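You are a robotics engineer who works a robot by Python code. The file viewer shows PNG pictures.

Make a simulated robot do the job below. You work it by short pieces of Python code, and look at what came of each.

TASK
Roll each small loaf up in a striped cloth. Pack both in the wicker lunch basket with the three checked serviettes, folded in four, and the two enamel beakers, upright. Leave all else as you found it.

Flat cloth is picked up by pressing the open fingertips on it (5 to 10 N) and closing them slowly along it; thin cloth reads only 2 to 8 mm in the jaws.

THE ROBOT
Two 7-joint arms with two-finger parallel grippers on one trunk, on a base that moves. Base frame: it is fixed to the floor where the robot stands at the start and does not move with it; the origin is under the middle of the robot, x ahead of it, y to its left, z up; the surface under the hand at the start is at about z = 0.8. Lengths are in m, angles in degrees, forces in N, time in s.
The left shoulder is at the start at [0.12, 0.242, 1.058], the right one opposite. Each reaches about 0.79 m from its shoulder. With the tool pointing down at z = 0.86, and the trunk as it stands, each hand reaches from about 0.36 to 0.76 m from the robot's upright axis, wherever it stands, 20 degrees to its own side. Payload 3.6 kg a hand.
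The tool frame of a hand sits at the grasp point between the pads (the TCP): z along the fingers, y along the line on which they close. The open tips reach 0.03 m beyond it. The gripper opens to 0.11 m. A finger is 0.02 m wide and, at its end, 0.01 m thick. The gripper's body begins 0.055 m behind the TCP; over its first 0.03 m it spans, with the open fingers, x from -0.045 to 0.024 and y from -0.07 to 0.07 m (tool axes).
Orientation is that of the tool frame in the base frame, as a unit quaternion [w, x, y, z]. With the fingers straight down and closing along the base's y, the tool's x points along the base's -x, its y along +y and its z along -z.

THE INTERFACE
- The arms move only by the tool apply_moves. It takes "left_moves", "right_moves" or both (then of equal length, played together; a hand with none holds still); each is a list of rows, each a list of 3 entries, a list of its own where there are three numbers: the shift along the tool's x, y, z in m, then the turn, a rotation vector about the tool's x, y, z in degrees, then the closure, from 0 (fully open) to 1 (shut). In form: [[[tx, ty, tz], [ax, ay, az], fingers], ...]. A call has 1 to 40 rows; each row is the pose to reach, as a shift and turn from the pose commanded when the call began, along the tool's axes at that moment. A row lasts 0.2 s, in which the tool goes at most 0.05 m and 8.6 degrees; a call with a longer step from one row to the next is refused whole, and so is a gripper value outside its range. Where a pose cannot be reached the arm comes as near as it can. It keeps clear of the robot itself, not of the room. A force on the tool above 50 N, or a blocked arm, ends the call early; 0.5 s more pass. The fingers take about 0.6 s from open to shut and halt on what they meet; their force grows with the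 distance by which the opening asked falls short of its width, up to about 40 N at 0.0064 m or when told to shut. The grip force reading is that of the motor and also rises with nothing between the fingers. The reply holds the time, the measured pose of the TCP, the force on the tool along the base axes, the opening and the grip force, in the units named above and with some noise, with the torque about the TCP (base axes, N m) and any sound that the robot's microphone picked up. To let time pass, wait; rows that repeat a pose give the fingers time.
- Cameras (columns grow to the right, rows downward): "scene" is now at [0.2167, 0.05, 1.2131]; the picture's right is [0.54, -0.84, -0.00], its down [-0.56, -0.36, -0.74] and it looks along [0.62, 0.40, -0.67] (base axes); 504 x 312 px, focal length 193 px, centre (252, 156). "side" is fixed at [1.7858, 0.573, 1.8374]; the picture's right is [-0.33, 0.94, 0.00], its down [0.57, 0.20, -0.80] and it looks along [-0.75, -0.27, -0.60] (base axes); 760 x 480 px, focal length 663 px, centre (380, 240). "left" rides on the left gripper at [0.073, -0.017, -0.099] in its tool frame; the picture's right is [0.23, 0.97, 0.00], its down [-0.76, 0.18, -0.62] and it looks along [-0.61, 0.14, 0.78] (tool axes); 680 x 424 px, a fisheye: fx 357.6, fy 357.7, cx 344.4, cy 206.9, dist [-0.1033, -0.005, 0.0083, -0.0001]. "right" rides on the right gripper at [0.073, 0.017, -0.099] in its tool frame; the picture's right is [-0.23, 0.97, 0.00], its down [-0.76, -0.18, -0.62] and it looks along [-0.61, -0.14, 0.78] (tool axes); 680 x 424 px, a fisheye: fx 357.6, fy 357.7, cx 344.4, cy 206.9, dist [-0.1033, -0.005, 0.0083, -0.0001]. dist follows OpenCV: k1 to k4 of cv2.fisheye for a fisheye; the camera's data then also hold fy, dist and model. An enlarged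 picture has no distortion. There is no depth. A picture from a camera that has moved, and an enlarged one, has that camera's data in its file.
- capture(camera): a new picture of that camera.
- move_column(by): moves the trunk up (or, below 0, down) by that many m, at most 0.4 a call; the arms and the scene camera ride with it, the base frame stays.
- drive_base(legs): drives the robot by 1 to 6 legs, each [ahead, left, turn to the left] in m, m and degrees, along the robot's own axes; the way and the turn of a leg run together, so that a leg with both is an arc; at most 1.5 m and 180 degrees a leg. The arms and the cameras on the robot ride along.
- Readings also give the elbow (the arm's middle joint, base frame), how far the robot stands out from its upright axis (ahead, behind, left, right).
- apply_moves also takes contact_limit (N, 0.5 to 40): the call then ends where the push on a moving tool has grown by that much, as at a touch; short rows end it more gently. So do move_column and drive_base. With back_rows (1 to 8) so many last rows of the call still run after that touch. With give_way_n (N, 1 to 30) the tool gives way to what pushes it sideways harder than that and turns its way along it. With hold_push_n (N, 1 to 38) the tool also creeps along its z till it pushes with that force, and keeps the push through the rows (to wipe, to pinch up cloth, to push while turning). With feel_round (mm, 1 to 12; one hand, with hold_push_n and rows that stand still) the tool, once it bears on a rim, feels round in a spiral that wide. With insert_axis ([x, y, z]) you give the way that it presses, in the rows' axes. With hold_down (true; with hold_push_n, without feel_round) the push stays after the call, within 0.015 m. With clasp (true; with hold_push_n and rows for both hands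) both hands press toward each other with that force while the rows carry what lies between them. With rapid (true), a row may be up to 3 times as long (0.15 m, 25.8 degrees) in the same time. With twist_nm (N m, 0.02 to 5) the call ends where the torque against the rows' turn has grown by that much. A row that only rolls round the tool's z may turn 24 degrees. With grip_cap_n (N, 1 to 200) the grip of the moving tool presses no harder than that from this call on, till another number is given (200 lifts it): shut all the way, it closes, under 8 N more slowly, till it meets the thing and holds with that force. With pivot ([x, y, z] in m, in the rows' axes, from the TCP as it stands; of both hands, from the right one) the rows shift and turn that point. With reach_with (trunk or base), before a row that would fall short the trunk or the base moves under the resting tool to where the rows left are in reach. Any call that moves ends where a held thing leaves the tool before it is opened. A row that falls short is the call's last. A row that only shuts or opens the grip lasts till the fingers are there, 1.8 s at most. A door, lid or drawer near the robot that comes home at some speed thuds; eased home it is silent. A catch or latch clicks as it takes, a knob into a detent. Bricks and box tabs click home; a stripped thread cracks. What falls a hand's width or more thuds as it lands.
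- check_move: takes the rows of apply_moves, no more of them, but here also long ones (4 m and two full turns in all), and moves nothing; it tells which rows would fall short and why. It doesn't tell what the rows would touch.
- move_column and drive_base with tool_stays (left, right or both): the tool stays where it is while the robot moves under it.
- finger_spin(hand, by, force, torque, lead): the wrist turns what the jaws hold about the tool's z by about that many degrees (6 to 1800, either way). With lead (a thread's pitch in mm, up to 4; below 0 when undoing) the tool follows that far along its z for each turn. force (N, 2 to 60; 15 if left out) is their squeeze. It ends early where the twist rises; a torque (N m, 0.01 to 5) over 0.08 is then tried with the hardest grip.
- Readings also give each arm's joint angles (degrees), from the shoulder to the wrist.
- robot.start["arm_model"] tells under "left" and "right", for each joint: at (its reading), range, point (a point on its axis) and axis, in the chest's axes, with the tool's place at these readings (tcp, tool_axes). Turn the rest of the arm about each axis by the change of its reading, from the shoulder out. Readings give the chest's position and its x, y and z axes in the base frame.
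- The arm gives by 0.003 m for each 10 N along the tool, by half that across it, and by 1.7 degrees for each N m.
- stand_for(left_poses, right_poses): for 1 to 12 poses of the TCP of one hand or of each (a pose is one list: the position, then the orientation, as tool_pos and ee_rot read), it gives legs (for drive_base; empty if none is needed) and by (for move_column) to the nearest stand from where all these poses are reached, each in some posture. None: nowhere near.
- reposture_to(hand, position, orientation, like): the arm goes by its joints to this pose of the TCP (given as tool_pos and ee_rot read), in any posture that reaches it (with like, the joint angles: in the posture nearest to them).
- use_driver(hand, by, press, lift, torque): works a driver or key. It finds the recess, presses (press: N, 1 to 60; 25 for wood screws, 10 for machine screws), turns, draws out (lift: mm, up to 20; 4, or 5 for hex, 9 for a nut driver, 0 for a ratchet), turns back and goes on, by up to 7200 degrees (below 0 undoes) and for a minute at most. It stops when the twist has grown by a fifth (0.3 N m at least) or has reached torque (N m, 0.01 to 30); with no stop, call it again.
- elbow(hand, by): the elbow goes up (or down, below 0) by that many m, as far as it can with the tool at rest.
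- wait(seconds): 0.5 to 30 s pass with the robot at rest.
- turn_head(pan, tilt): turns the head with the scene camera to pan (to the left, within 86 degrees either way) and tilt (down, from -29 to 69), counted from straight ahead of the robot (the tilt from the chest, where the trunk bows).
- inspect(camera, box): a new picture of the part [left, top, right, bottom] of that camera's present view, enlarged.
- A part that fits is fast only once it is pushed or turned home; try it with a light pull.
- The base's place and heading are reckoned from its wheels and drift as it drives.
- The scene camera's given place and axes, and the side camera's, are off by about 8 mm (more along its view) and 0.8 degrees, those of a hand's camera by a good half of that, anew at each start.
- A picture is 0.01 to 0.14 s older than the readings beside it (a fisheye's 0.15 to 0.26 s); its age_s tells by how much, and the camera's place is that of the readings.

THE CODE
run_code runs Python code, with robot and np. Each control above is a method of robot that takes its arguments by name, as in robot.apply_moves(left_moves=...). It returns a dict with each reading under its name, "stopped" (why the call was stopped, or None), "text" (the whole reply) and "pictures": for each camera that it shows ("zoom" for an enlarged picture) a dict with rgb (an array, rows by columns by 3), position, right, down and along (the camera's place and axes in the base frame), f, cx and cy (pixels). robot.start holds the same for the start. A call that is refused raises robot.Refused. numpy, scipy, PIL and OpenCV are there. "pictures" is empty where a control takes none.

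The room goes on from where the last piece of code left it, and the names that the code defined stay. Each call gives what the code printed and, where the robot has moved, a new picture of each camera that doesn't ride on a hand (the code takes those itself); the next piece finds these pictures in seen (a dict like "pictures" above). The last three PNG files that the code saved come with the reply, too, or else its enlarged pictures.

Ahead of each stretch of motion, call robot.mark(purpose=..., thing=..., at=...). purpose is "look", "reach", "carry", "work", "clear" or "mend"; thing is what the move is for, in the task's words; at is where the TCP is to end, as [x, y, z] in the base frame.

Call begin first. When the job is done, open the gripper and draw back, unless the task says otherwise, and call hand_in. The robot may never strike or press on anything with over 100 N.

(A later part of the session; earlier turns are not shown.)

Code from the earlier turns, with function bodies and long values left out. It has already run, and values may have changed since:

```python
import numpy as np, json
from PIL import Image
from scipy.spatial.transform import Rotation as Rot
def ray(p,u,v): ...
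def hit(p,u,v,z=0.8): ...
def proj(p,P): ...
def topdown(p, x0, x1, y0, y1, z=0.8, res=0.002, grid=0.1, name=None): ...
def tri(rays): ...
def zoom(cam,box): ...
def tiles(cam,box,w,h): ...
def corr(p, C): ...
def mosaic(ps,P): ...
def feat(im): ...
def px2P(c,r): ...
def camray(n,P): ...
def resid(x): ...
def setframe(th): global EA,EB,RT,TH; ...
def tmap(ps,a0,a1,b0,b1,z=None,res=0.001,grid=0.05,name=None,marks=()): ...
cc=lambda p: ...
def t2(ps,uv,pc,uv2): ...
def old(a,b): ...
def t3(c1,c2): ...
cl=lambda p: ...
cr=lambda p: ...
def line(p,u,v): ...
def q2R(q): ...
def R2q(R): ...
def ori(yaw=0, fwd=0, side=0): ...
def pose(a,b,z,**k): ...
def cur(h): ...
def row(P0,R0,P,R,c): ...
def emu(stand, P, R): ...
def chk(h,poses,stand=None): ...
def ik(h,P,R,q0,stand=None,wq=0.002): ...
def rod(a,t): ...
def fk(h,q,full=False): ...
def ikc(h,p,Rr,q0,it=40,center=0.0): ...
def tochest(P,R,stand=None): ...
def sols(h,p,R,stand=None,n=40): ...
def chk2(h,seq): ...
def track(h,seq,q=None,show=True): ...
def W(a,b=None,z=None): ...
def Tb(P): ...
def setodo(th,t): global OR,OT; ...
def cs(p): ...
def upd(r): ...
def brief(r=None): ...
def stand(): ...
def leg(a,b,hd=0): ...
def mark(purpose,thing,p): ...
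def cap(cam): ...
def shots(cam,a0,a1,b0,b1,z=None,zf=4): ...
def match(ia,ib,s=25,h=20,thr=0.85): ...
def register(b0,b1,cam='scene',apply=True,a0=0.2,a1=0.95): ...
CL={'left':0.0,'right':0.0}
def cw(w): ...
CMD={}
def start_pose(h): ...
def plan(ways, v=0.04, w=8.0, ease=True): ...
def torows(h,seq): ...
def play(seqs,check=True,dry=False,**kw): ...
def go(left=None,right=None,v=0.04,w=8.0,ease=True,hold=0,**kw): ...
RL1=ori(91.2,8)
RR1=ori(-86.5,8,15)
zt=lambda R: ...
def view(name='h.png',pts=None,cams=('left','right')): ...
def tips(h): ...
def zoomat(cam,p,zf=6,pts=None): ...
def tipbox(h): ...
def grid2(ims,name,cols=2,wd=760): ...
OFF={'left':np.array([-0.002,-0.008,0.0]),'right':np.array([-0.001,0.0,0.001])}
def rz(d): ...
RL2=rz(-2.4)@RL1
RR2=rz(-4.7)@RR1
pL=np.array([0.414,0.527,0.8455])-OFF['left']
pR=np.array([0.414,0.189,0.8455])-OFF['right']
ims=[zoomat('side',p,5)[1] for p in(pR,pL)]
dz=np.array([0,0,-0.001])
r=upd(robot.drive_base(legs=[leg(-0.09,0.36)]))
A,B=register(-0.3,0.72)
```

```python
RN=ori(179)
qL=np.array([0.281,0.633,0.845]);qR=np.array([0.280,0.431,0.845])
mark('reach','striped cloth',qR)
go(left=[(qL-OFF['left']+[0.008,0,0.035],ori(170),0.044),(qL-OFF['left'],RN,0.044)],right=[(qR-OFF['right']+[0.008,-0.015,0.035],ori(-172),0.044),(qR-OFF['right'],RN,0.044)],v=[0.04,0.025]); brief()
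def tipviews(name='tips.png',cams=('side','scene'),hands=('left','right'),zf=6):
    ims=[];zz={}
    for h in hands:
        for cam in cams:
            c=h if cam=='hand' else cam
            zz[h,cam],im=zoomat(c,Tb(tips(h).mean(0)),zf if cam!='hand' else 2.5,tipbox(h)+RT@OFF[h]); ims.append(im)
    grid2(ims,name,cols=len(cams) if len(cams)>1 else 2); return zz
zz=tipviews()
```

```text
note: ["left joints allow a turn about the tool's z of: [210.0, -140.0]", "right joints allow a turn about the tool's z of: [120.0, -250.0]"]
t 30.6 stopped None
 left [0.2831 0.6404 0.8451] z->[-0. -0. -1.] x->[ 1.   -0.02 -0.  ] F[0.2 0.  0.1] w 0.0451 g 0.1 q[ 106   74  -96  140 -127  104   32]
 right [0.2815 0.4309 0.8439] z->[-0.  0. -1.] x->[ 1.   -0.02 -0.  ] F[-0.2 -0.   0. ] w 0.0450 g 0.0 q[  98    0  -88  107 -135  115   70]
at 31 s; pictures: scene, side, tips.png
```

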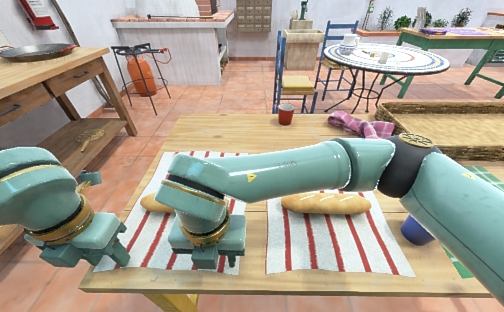

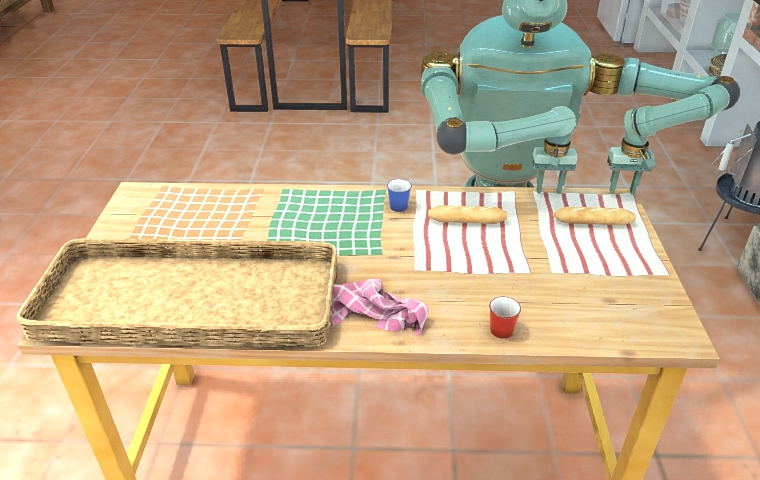

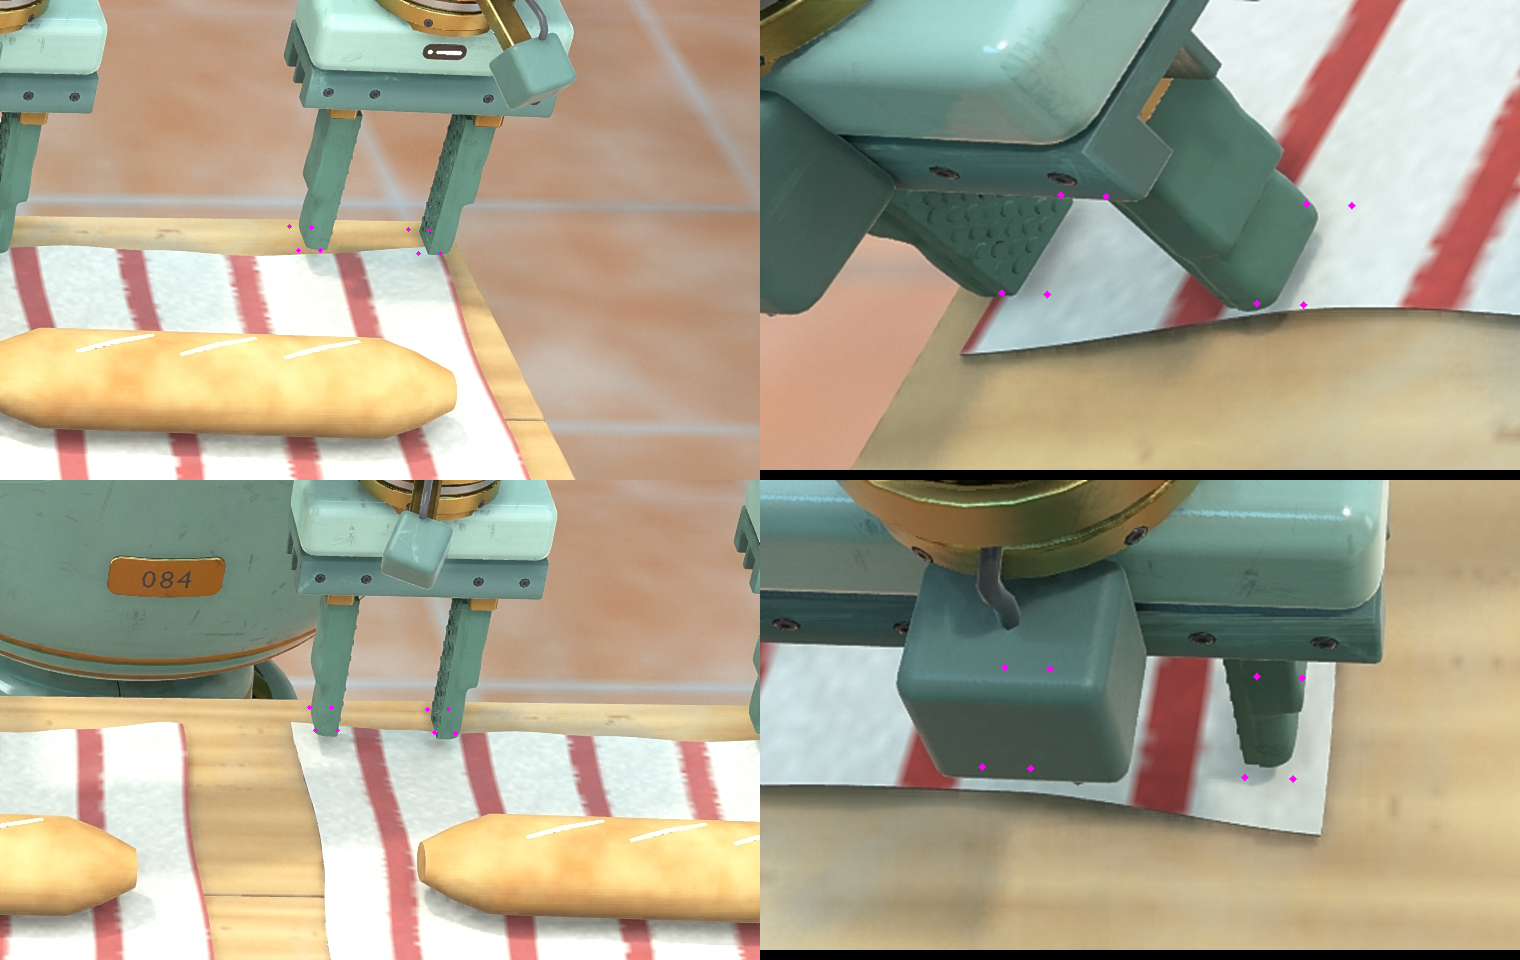

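```python
OFF={'left':np.array([-0.002,-0.002,0.0]),'right':np.array([0.002,0.0,0.0])}
def pinch(spec,F=7,settle=6,step=0.006,tail=3):
    # spec: {hand:(p_table of TCP (z=start), shift of TCP while closing (table))}
    seqs={}; n=int(np.ceil(max(0.11*(1-CL[h]) for h in spec)/step))-1
    for h,(p,sh) in spec.items():
        P0,R0=start_pose(h); P=W(p); w0=0.11*(1-CL[h]); sq=[(P,R0,CL[h])]*settle
        for i in range(1,n+1):
            f=i/n; sq.append((P+RT@np.array(sh)*f,R0,cw(w0*(1-i/(n+1))) if i<n else 1.0))
        sq+=[sq[-1]]*tail; seqs[h]=sq
    return play(seqs,hold_push_n=F)
mark('work','striped cloth',(0.28,0.45,0.833))
r=pinch({'left':(np.array([0.282,0.633,0.841])-OFF['left'],(0,-0.02,0)),'right':(np.array([0.281,0.431,0.841])-OFF['right'],(0,0.02,0))}); brief()
zz=tipviews(cams=('side','scene','hand'))
```

```text
note: ["left joints allow a turn about the tool's z of: [220.0, -140.0]", "right joints allow a turn about the tool's z of: [120.0, -250.0]"]
t 34.0 stopped None
 left [0.2842 0.6143 0.8325] z->[ 0.  0. -1.] x->[ 1.   -0.01  0.  ] F[0.1 2.1 6.4] w 0.0086 g 29.1 q[ 103   68  -96  140 -129  103   39]
 right [0.2787 0.4505 0.8336] z->[-0. -0. -1.] x->[ 1.   -0.02 -0.  ] F[-0.4 -2.   6.7] w 0.0086 g 28.3 q[  97   -4  -89  103 -136  114   70]
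at 34 s; pictures: scene, side
```

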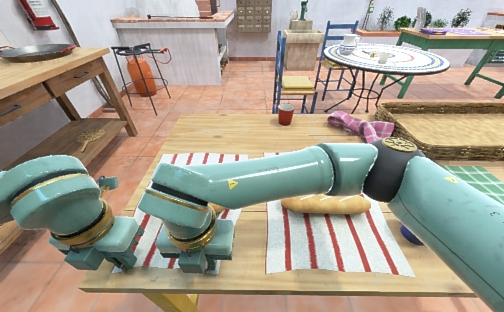

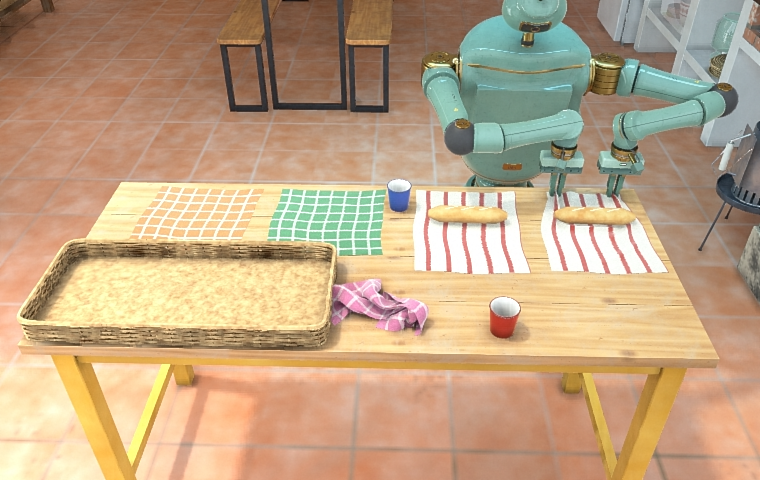

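View /workdir/runs/start0/tips.png

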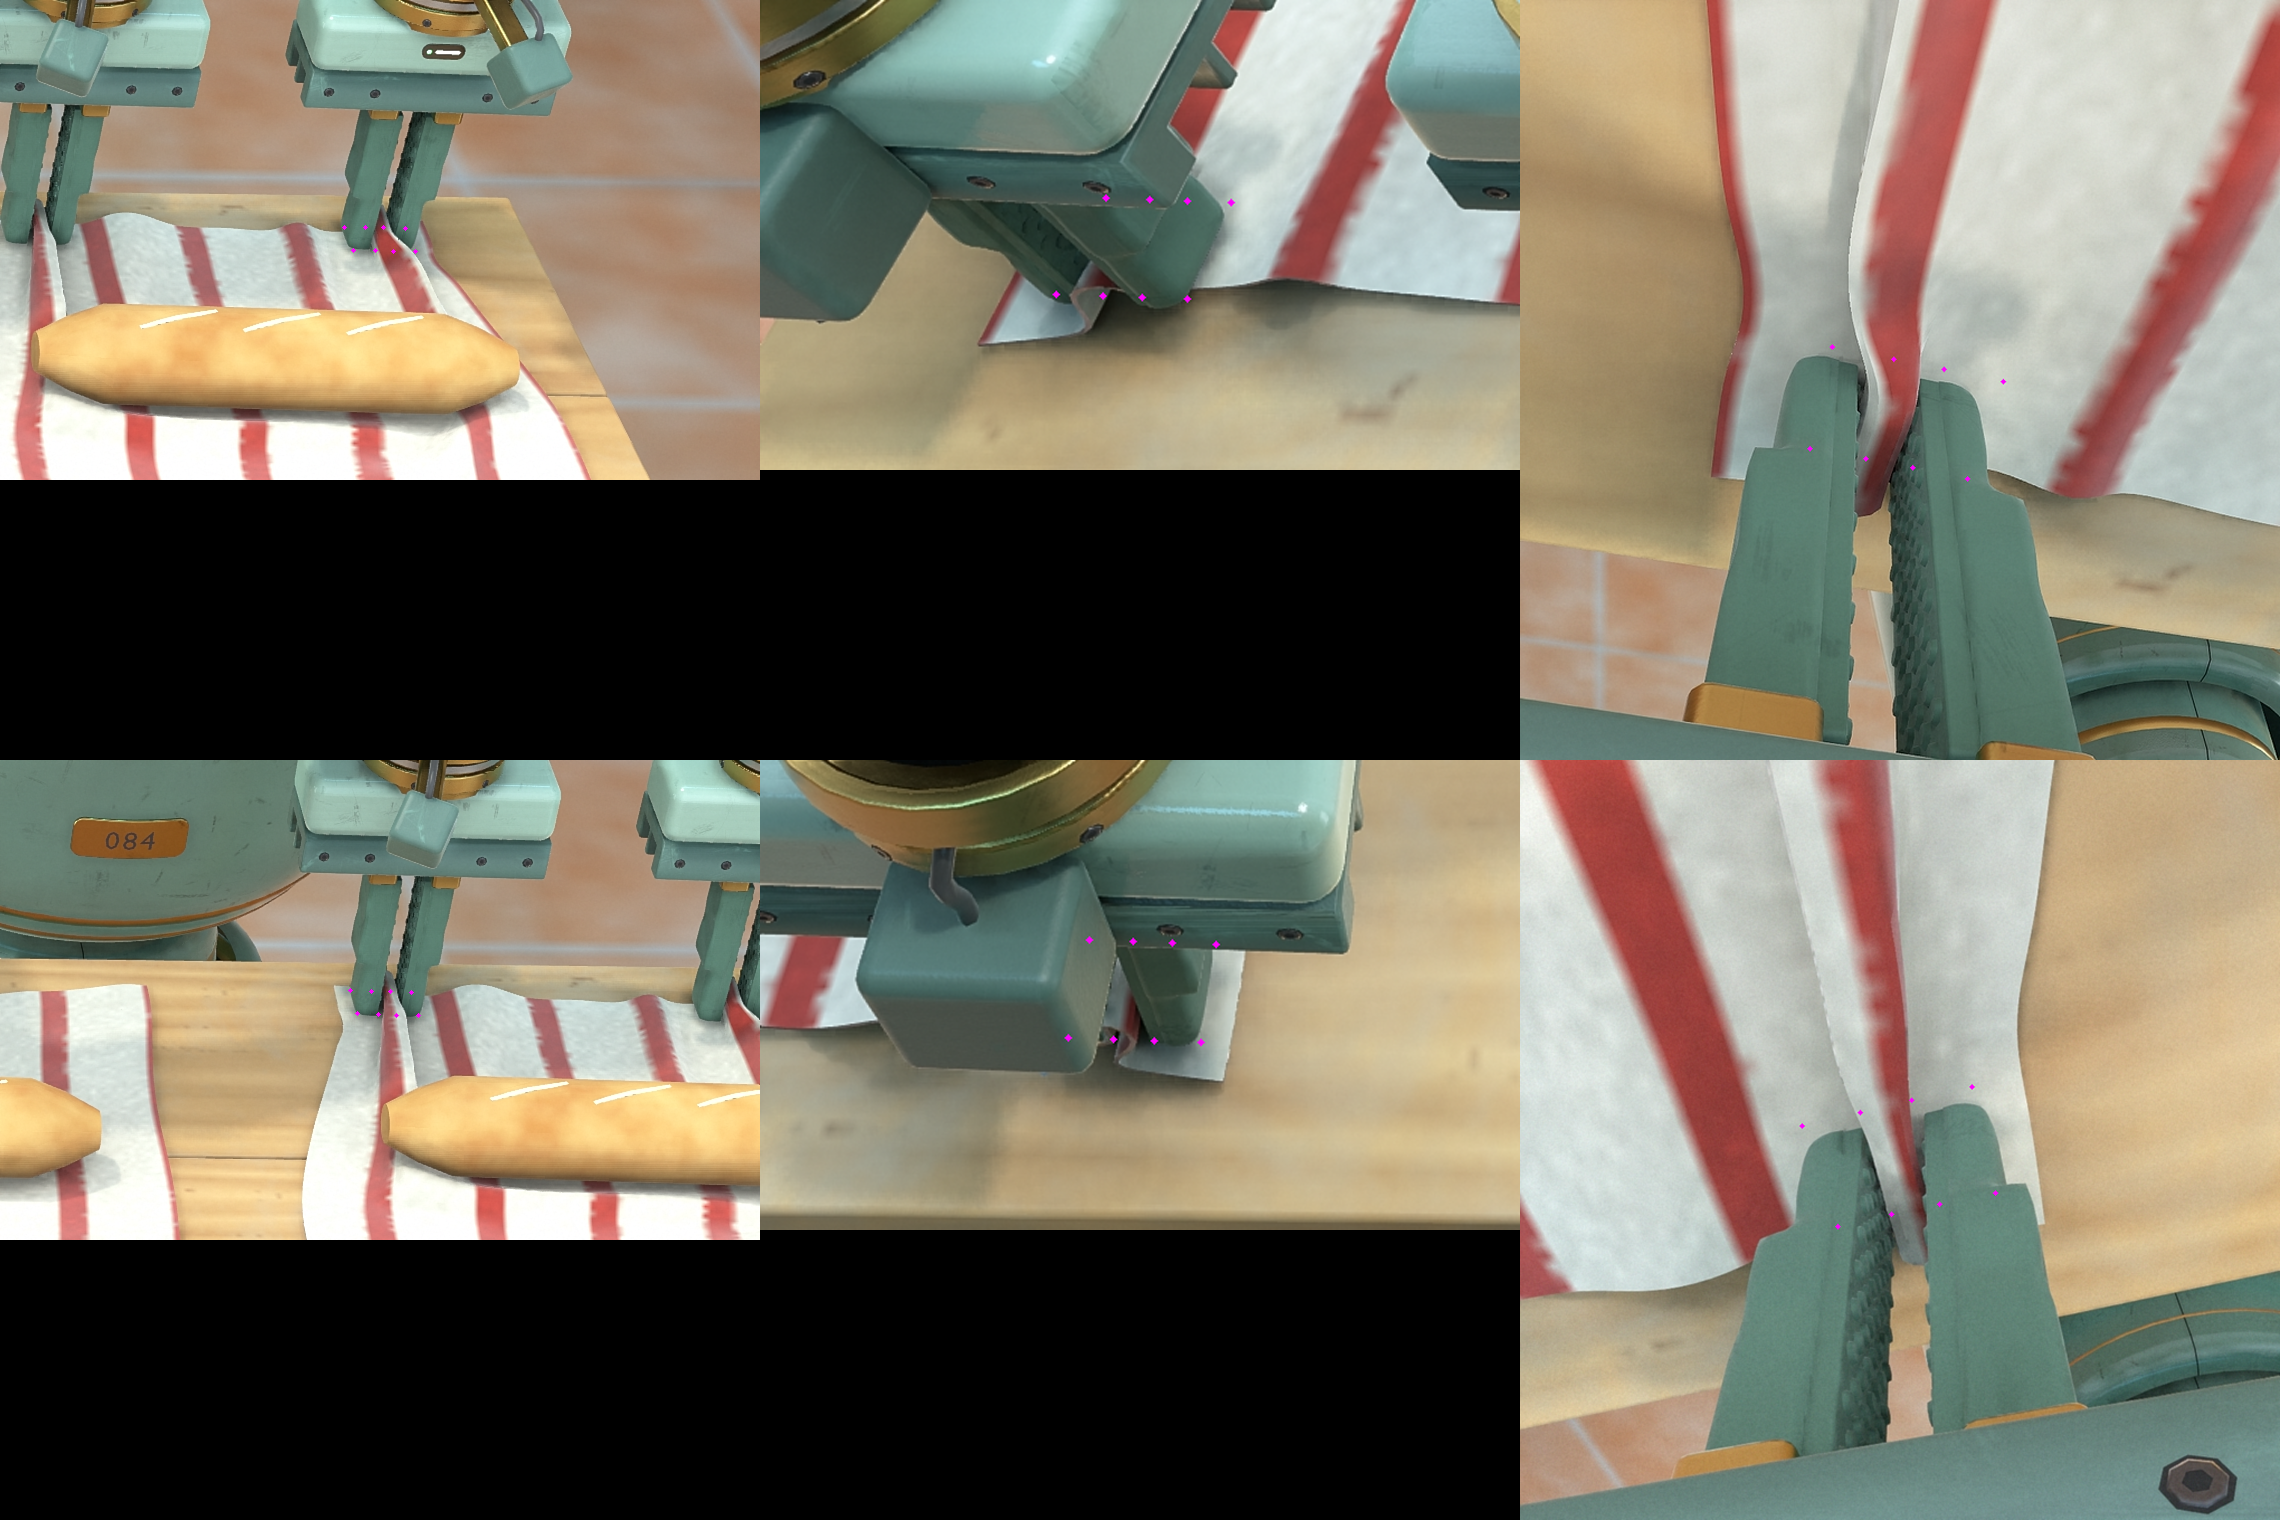

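```python
def tip2tcp(p,R): return np.asarray(p,float)-0.03*zt(R)
def flap(ac,bl,br,zc=0.826):
    arc=[(-0.125,-0.004,0),(-0.108,0.034,0),(-0.068,0.068,-3),(-0.024,0.08,-7),(0.014,0.07,-12),(0.036,0.048,-16),(0.043,0.024,-19),(0.040,0.0,-20)]
    L=[];R_=[]
    for i,(da,dz,tl) in enumerate(arc):
        Rr=ori(179,tl); sp=min(1,i/2)*0.003
        L.append((tip2tcp((ac+da,bl+sp,zc+dz),Rr)-OFF['left'],Rr,None)); R_.append((tip2tcp((ac+da,br-sp,zc+dz),Rr)-OFF['right'],Rr,None))
    return L,R_
L,R_=flap(0.415,0.612,0.450)
mark('work','striped cloth',R_[-1][0])
go(left=L,right=R_,v=0.02,hold=1); brief()
def look(p,name='z.png',cams=('side','scene','left','right'),zf=(4,3,1.6,1.6)):
    grid2([zoomat(c,p,f)[1] for c,f in zip(cams,zf)],name)
look((0.43,0.53,0.83))
```

```text
note: ["left joints allow a turn about the tool's z of: [170.0, -200.0]", "right joints allow a turn about the tool's z of: [170.0, -180.0]"]
t 37.8 stopped None
 left [0.4675 0.616  0.8511] z->[-0.34 -0.01 -0.94] x->[ 0.94 -0.02 -0.34] F[0.5 0.3 1.2] w 0.0086 g 29.5 q[ 109   38 -100   77 -115  121   -5]
 right [0.4633 0.4475 0.8518] z->[-0.34  0.01 -0.94] x->[ 0.94 -0.01 -0.34] F[-0.2  0.6  0.6] w 0.0086 g 28.0 q[ 105  -21  -96   26 -114  124    5]
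at 38 s; pictures: scene, side, z.png
```

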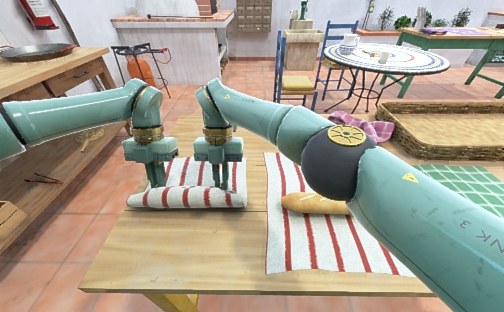

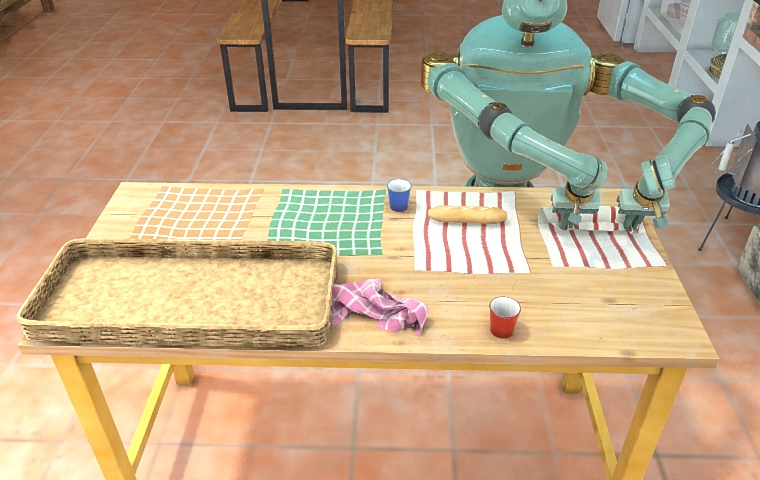

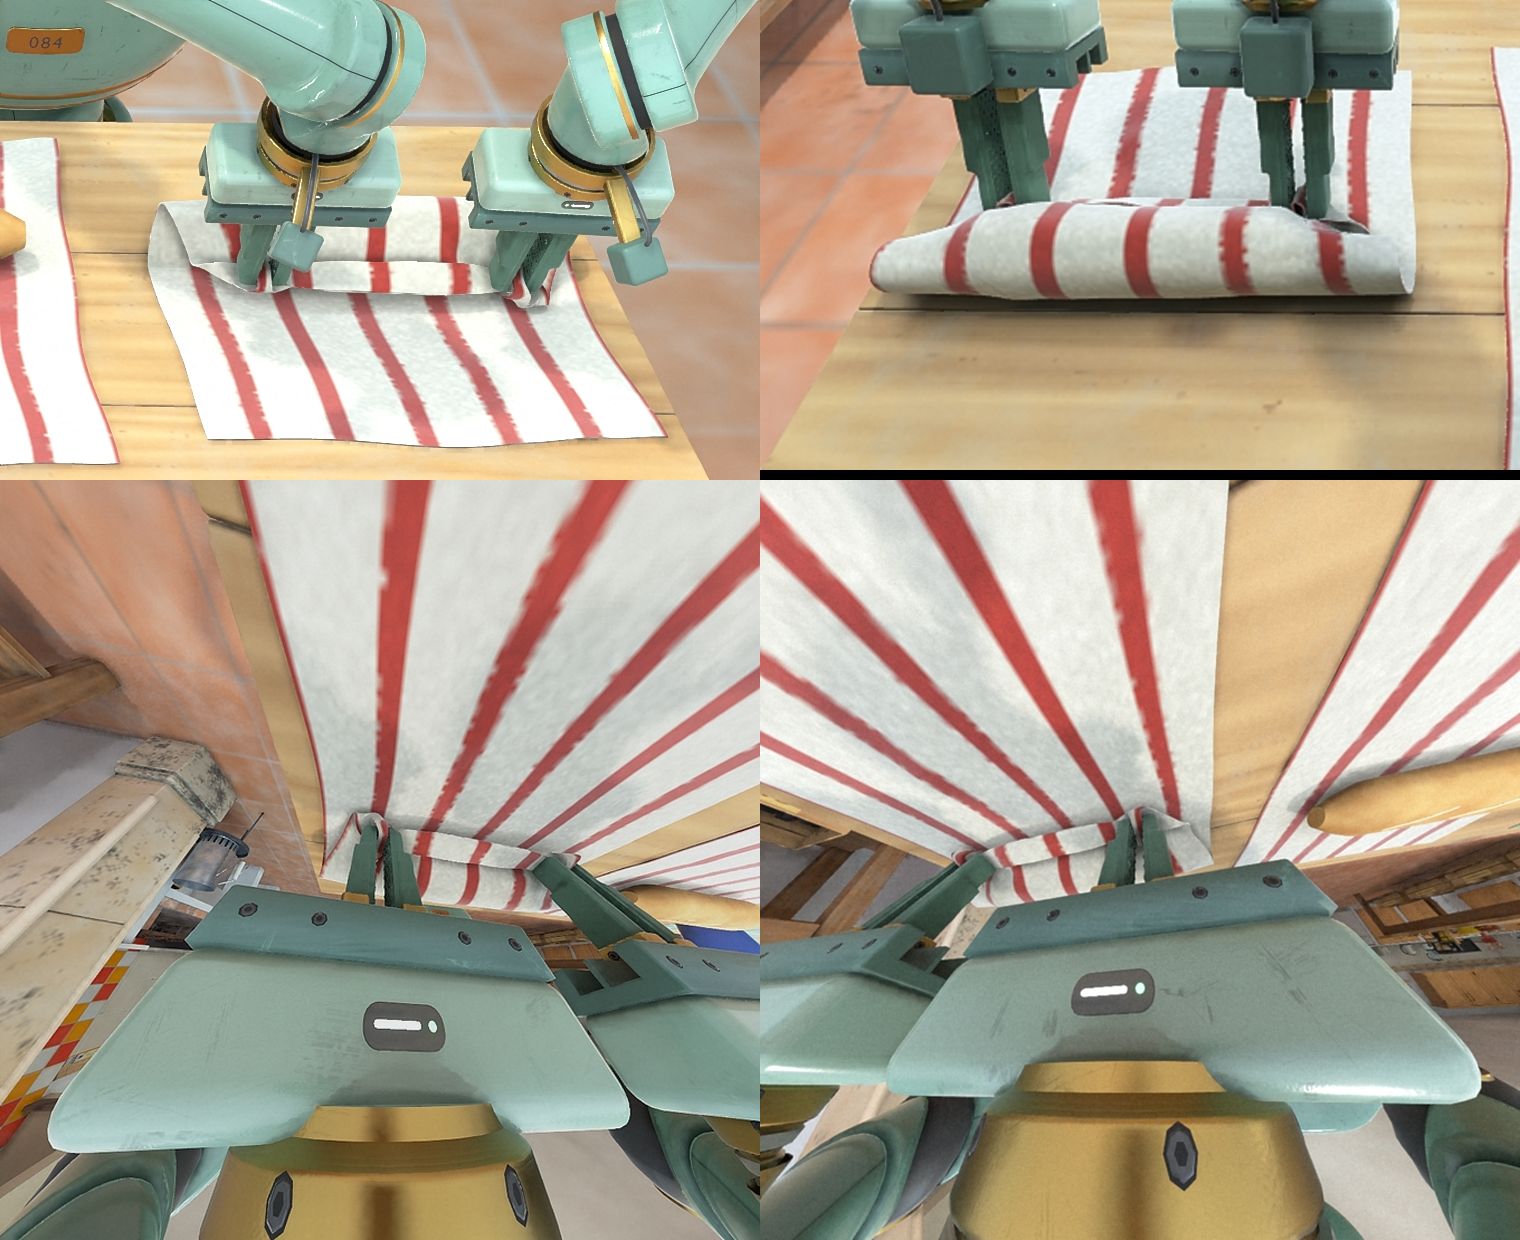

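```python
def rel(h,d): return Tb(start_pose(h)[0])+np.array(d,float)
mark('clear','striped cloth',rel('right',(0.0,-0.015,0.06)))
go(left=[(rel('left',(0.003,0.016,-0.002)),None,0.044)],right=[(rel('right',(0.003,-0.016,-0.002)),None,0.044)],v=0.008,hold=2,ease=False)
go(left=[(rel('left',(0.012,0,0.02)),ori(179,-14),None),(rel('left',(-0.01,-0.02,0.075)),RN,None)],right=[(rel('right',(0.012,0,0.02)),ori(179,-14),None),(rel('right',(-0.01,-0.04,0.075)),RN,None)],v=0.03); brief()
look((0.43,0.53,0.83),zf=(5,4,1.6,1.6))
```

```text
note: ["left joints allow a turn about the tool's z of: [160.0, -200.0]", "right joints allow a turn about the tool's z of: [170.0, -180.0]"]
note: ["left joints allow a turn about the tool's z of: [190.0, -180.0]", "right joints allow a turn about the tool's z of: [150.0, -210.0]"]
t 41.1 stopped None
 left [0.4597 0.6124 0.9242] z->[ 0.01 -0.   -1.  ] x->[ 1.   -0.02  0.01] F[-0.2 -0.  -0.3] w 0.0436 g 0.1 q[ 116   48  -93   99 -121  114   11]
 right [0.4569 0.3904 0.9241] z->[ 0.    0.01 -1.  ] x->[ 1.   -0.01  0.  ] F[-0.1  0.3 -0.1] w 0.0437 g 0.1 q[ 112    4  -87   76 -124  115   35]
at 41 s; pictures: scene, side, z.png
```

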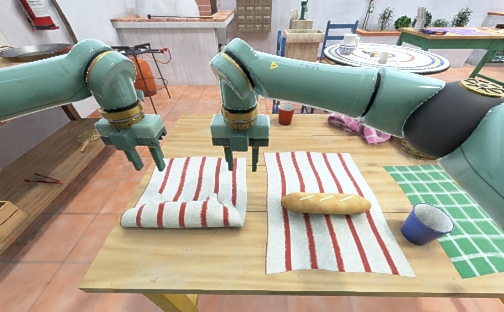

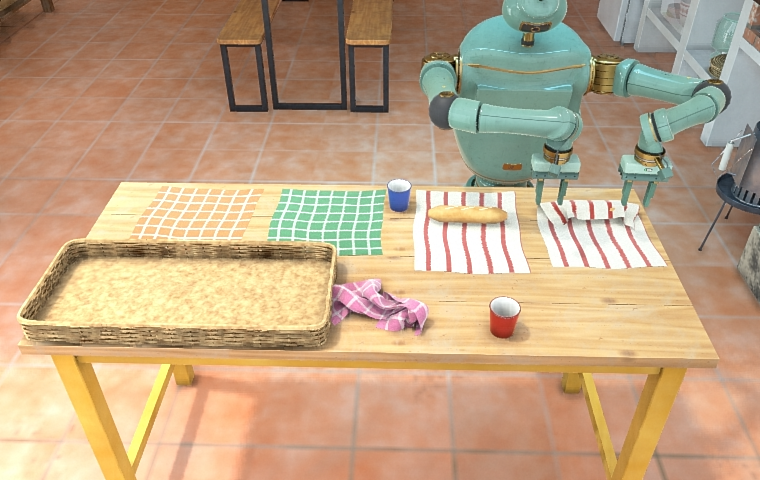

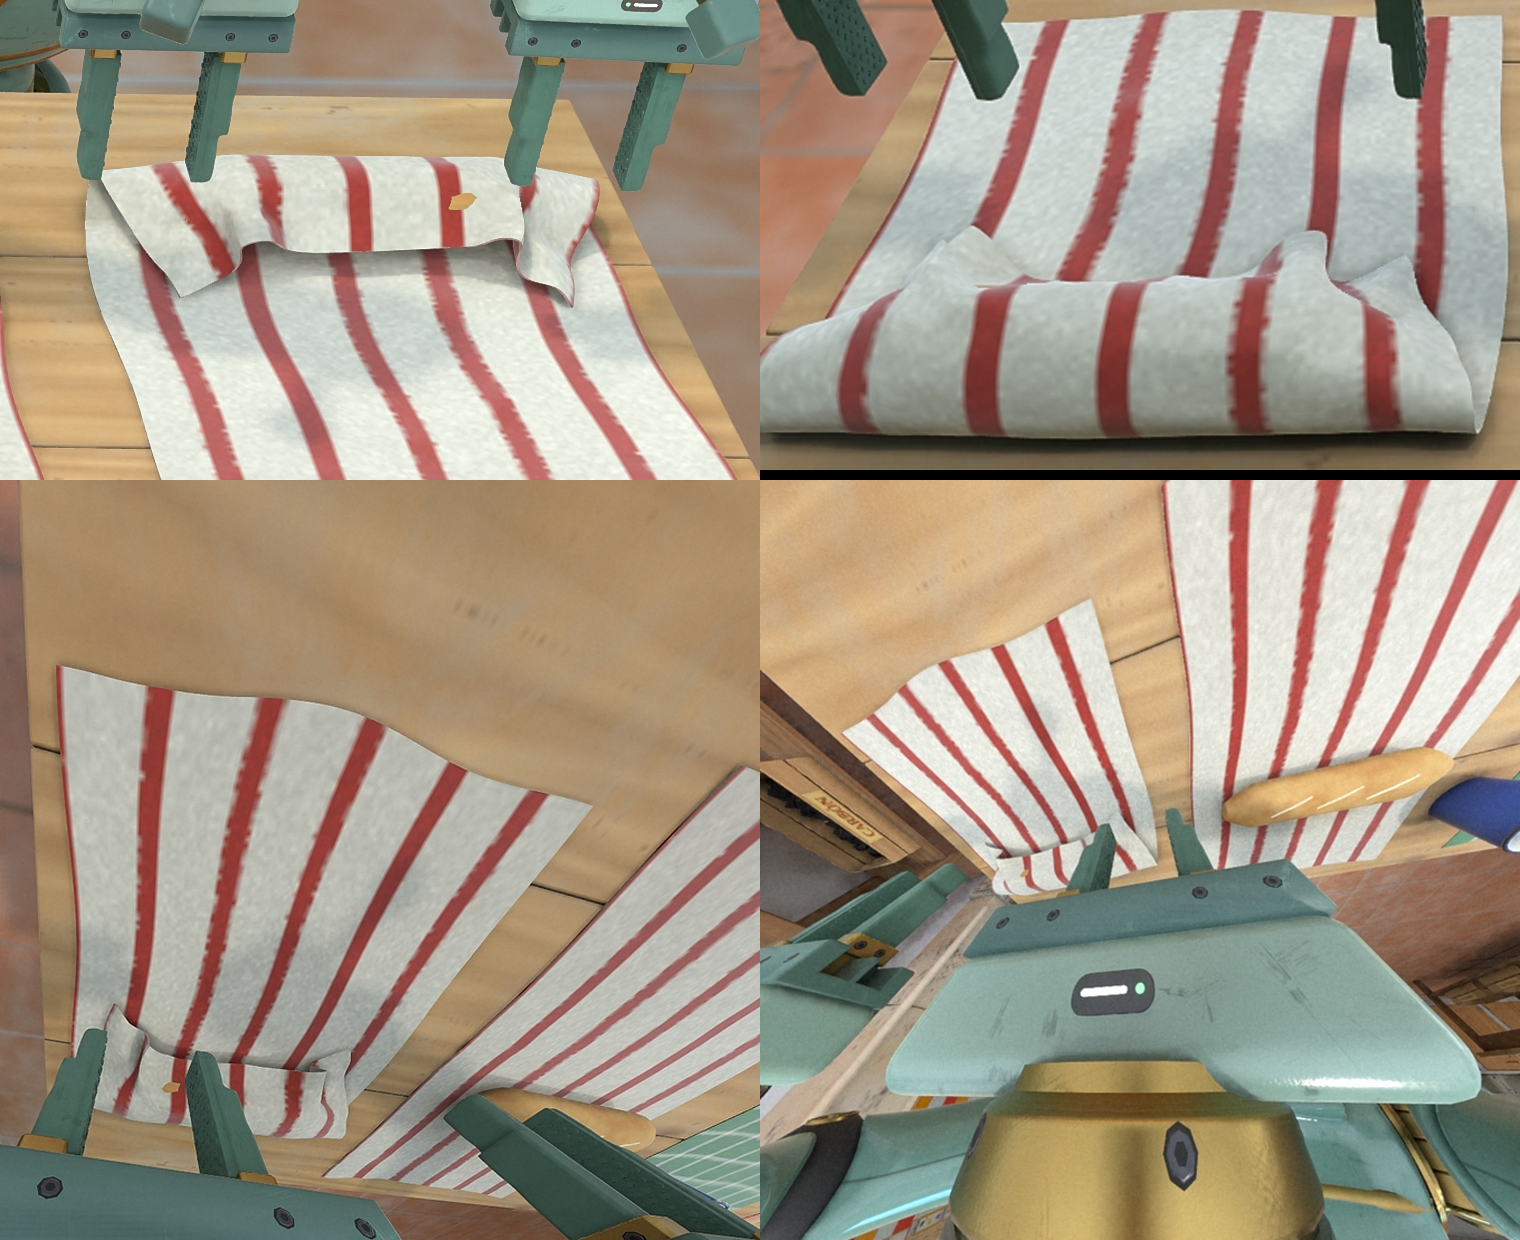

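```python
z1,i1=zoomat('side',(0.40,0.53,0.83),5.5); z2,i2=zoomat('scene',(0.40,0.53,0.83),3); z3,i3=zoomat('left',(0.41,0.55,0.83),3); z4,i4=zoomat('right',(0.40,0.50,0.83),3)
grid2([i1,i2,i3,i4],'z.png'); print([i.shape for i in (i1,i2,i3,i4)])
```

```text
[(480, 760, 3), (312, 504, 3), (680, 680, 3), (680, 680, 3)]
at 41 s; pictures: z.png
```

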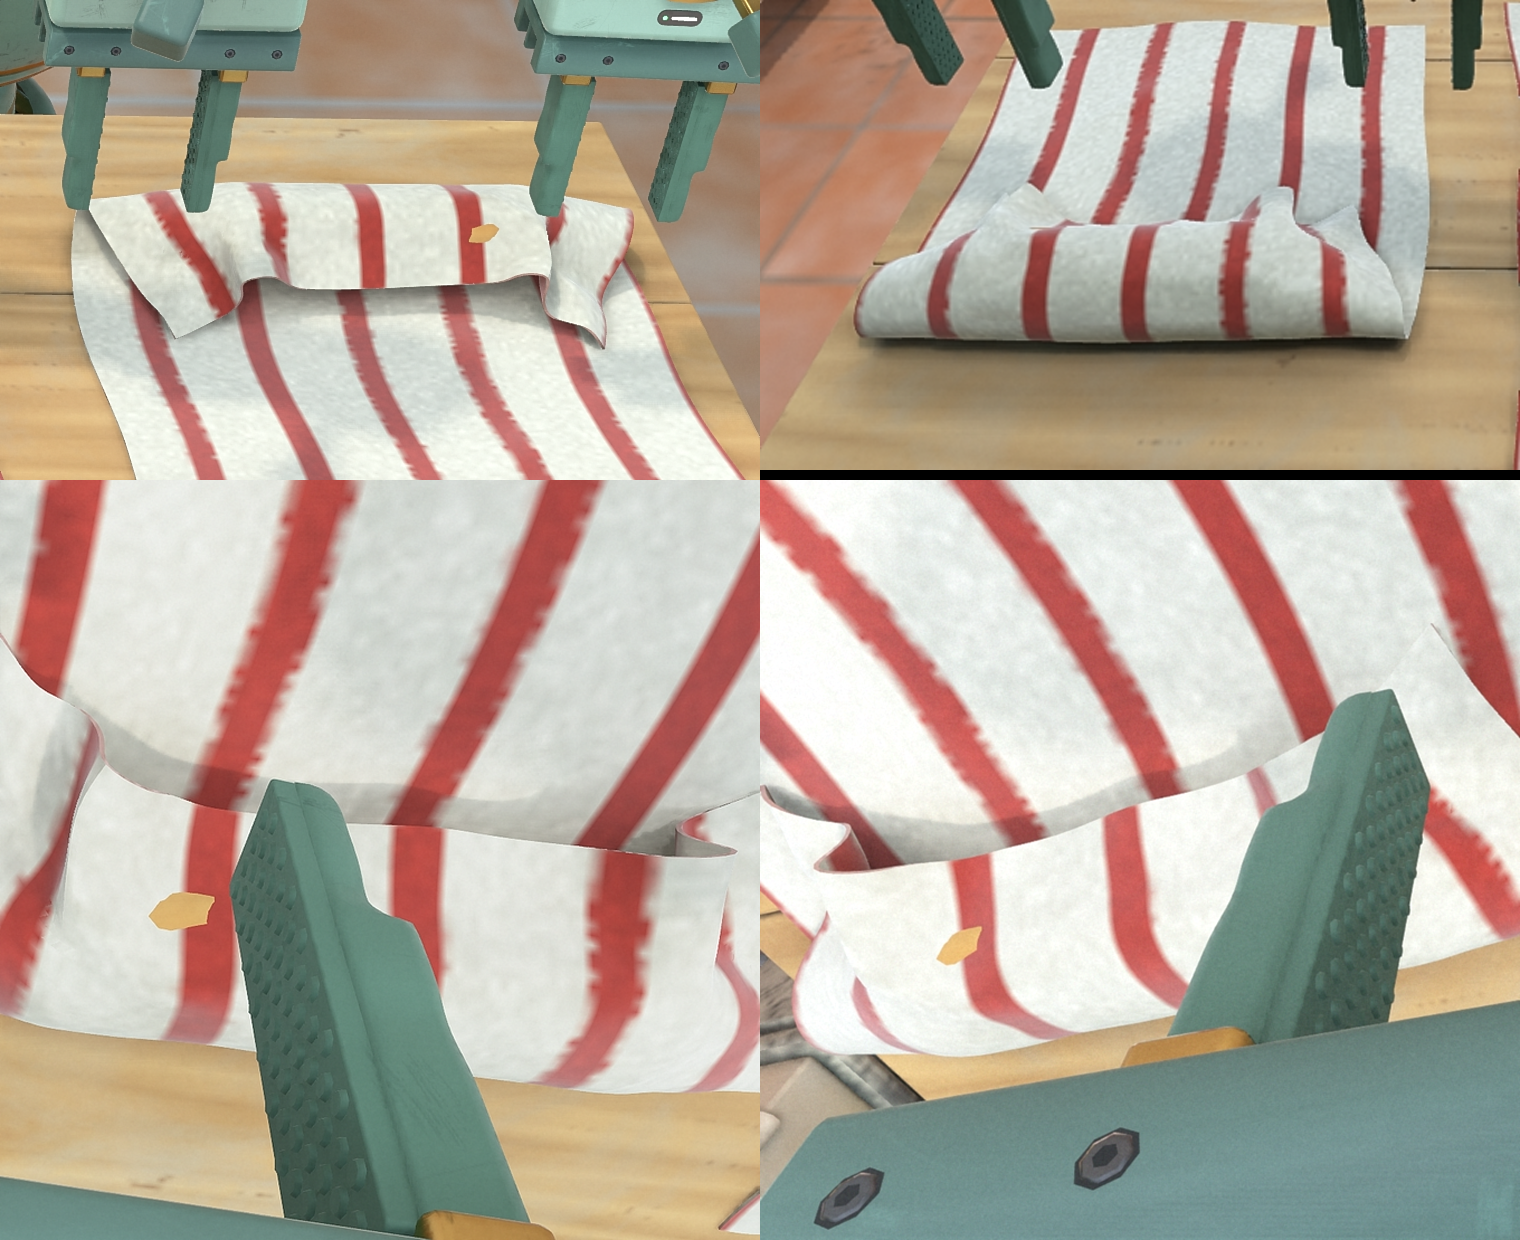

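```python
def G(z,u,v,ox=0,oy=0,wd=760):
    s=z['rgb'].shape[1]/wd; return (z,(u-ox)*s,(v-oy)*s)
def T3(*obs):
    X,e=tri(list(obs)); return np.round(Tb(X),4),np.round(e,4)
print('spot',T3(G(z1,484,234),G(z4,960,945,760,480)),T3(G(z1,484,234),G(z3,182,911,0,480)))
print('edge s3',T3(G(z1,373,288),G(z4,1121,812,760,480)))
print('edge s4',T3(G(z1,473,283),G(z4,970,857,760,480)))
print('corner R',T3(G(z1,176,338),G(z4,1433,625,760,480),G(z2,1357,205,760,0)))
def tangents(obs,rho):
    A=[];b=[]
    for (p,u,v),sg in obs:
        o,d=line(p,u,v); n=np.array([-d[1],d[0]]); n=n if n[1]>0 else -n   # normal pointing up
        A.append(np.r_[n,sg]);b.append(n@o)
    A=np.array(A);b=np.array(b)
    if rho is None: return np.linalg.lstsq(A,b,rcond=None)[0]
    return np.linalg.lstsq(A[:,:2],b-A[:,2]*rho,rcond=None)[0]
print(tangents([(G(z1,365,183),1),(G(z2,1135,341,760),-1),(G(z2,1140,224,760),1)],None))
print(tangents([(G(z1,365,183),1),(G(z2,1135,341,760),-1)],0.025))
im=tmap(shots('side',0.3,0.68,0.35,0.72),0.3,0.68,0.35,0.72,res=0.0006); im2=tmap(shots('scene',0.3,0.68,0.35,0.72),0.3,0.68,0.35,0.72,res=0.0006)
Image.fromarray(np.hstack([im,im2])).save('m.png')
```

```text
spot (array([0.3973, 0.579 , 0.8363]), array([0.0017, 0.0017])) (array([0.3923, 0.5808, 0.8304]), array([0.0007, 0.0007]))
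edge s3 (array([0.4149, 0.5256, 0.8148]), array([0.0012, 0.0012]))
edge s4 (array([0.4143, 0.5732, 0.8187]), array([0.0016, 0.0016]))
corner R (array([0.4426, 0.4252, 0.804 ]), array([0.0018, 0.002 , 0.0014]))
[0.37929724 0.82128649 0.02849486]
[0.37469113 0.82243122]
at 41 s; pictures: m.png
```

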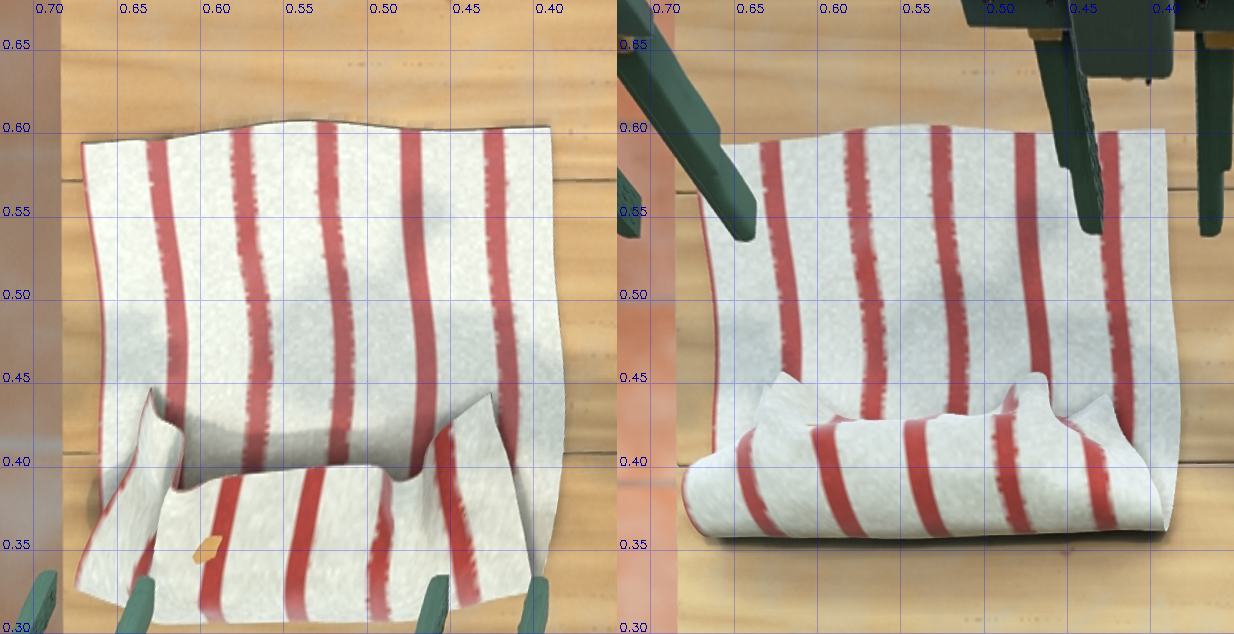

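```python
def stroke_pts(ac,zc,Ro,rho,tau=10,p1=38,p2=40,n=11,hw=0.009):
    t=np.radians(tau); x=np.array([np.cos(t),np.sin(t)]); flat=np.degrees(2*hw/Ro); tot=p1+p2+flat; out=[]
    for th in np.linspace(0,tot,n+1):
        if th<p1-tau: ph=th-p1; s=hw
        elif th<p1-tau+flat: ph=-tau; s=hw-np.radians(th-(p1-tau))*Ro
        else: ph=th-p1-flat; s=-hw
        c=np.array([ac+rho*np.radians(th),zc])+Ro*np.array([np.sin(np.radians(ph)),np.cos(np.radians(ph))])
        out.append(c-s*x)
    return np.array(out),rho*np.radians(tot)
def stroke(spec,F=4,tau=10,wd=0.10,first=False,p1=38,p2=40):
    # spec {hand:(ac,bc,zc,Ro,rho,yaw)}
    S={};ways={}
    for h,(ac,bc,zc,Ro,rho,yw) in spec.items():
        pts,adv=stroke_pts(ac,zc,Ro,rho,tau,p1,p2); Rr=rz(yw)@ori(180,tau)
        f=lambda a,z:tip2tcp((ac+(a-ac)*np.cos(np.radians(yw)),bc+(a-ac)*np.sin(np.radians(yw)),z),Rr)-OFF[h]
        S[h]=[f(a,z) for a,z in pts]; top=zc+Ro+0.012; a0,z0=pts[0]
        ways[h]=[(f(ac+0.012,top+0.004),Rr,wd)] if not first else [(f(a0+0.01,top+0.03),Rr,wd)]
        ways[h]+=[(f(a0,top),Rr,wd),(f(a0-0.001,z0+0.004),Rr,wd)]
    go(**ways,v=[0.04,0.03,0.012])
    seqs={}
    for h in spec:
        Rr=ways[h][-1][1]; up=np.array([0,0,0.004])
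        seqs[h]=[(W(S[h][0]+up*0.5),Rr,cw(wd))]*3+[(W(p+up*0.5),Rr,cw(wd)) for p in S[h][1:]]
    play(seqs,hold_push_n=F); brief()
    for h in spec: print(h,'end dev',np.round(Tb(cur(h)[0])-S[h][-1],4))
    return adv
mark('work','small loaf in striped cloth',(0.45,0.53,0.875))
adv=stroke({'left':(0.377,0.532,0.825,0.026,0.024,1.0)},first=True); print(adv)
look((0.43,0.53,0.83),zf=(5,3,2,2))
```

```text
note: ["left joints allow a turn about the tool's z of: [240.0, -150.0]"]
note: ["left joints allow a turn about the tool's z of: [220.0, -160.0]"]
t 46.1 stopped None
 left [0.4481 0.5342 0.8785] z->[ 0.17  0.01 -0.99] x->[0.99 0.01 0.17] F[-2.1 -0.5  4.9] w 0.0996 g 0.8 q[ 107   42  -90  109 -131  105   35]
 right [0.4563 0.3903 0.924 ] z->[ 0.    0.01 -1.  ] x->[ 1.   -0.01  0.  ] F[-0.3  0.2 -0.1] w 0.0437 g 0.0 q[ 112    4  -88   76 -123  115   35]
left end dev [-0.0005 -0.001   0.0025]
0.049287948212718466
at 46 s; pictures: scene, side, z.png
```

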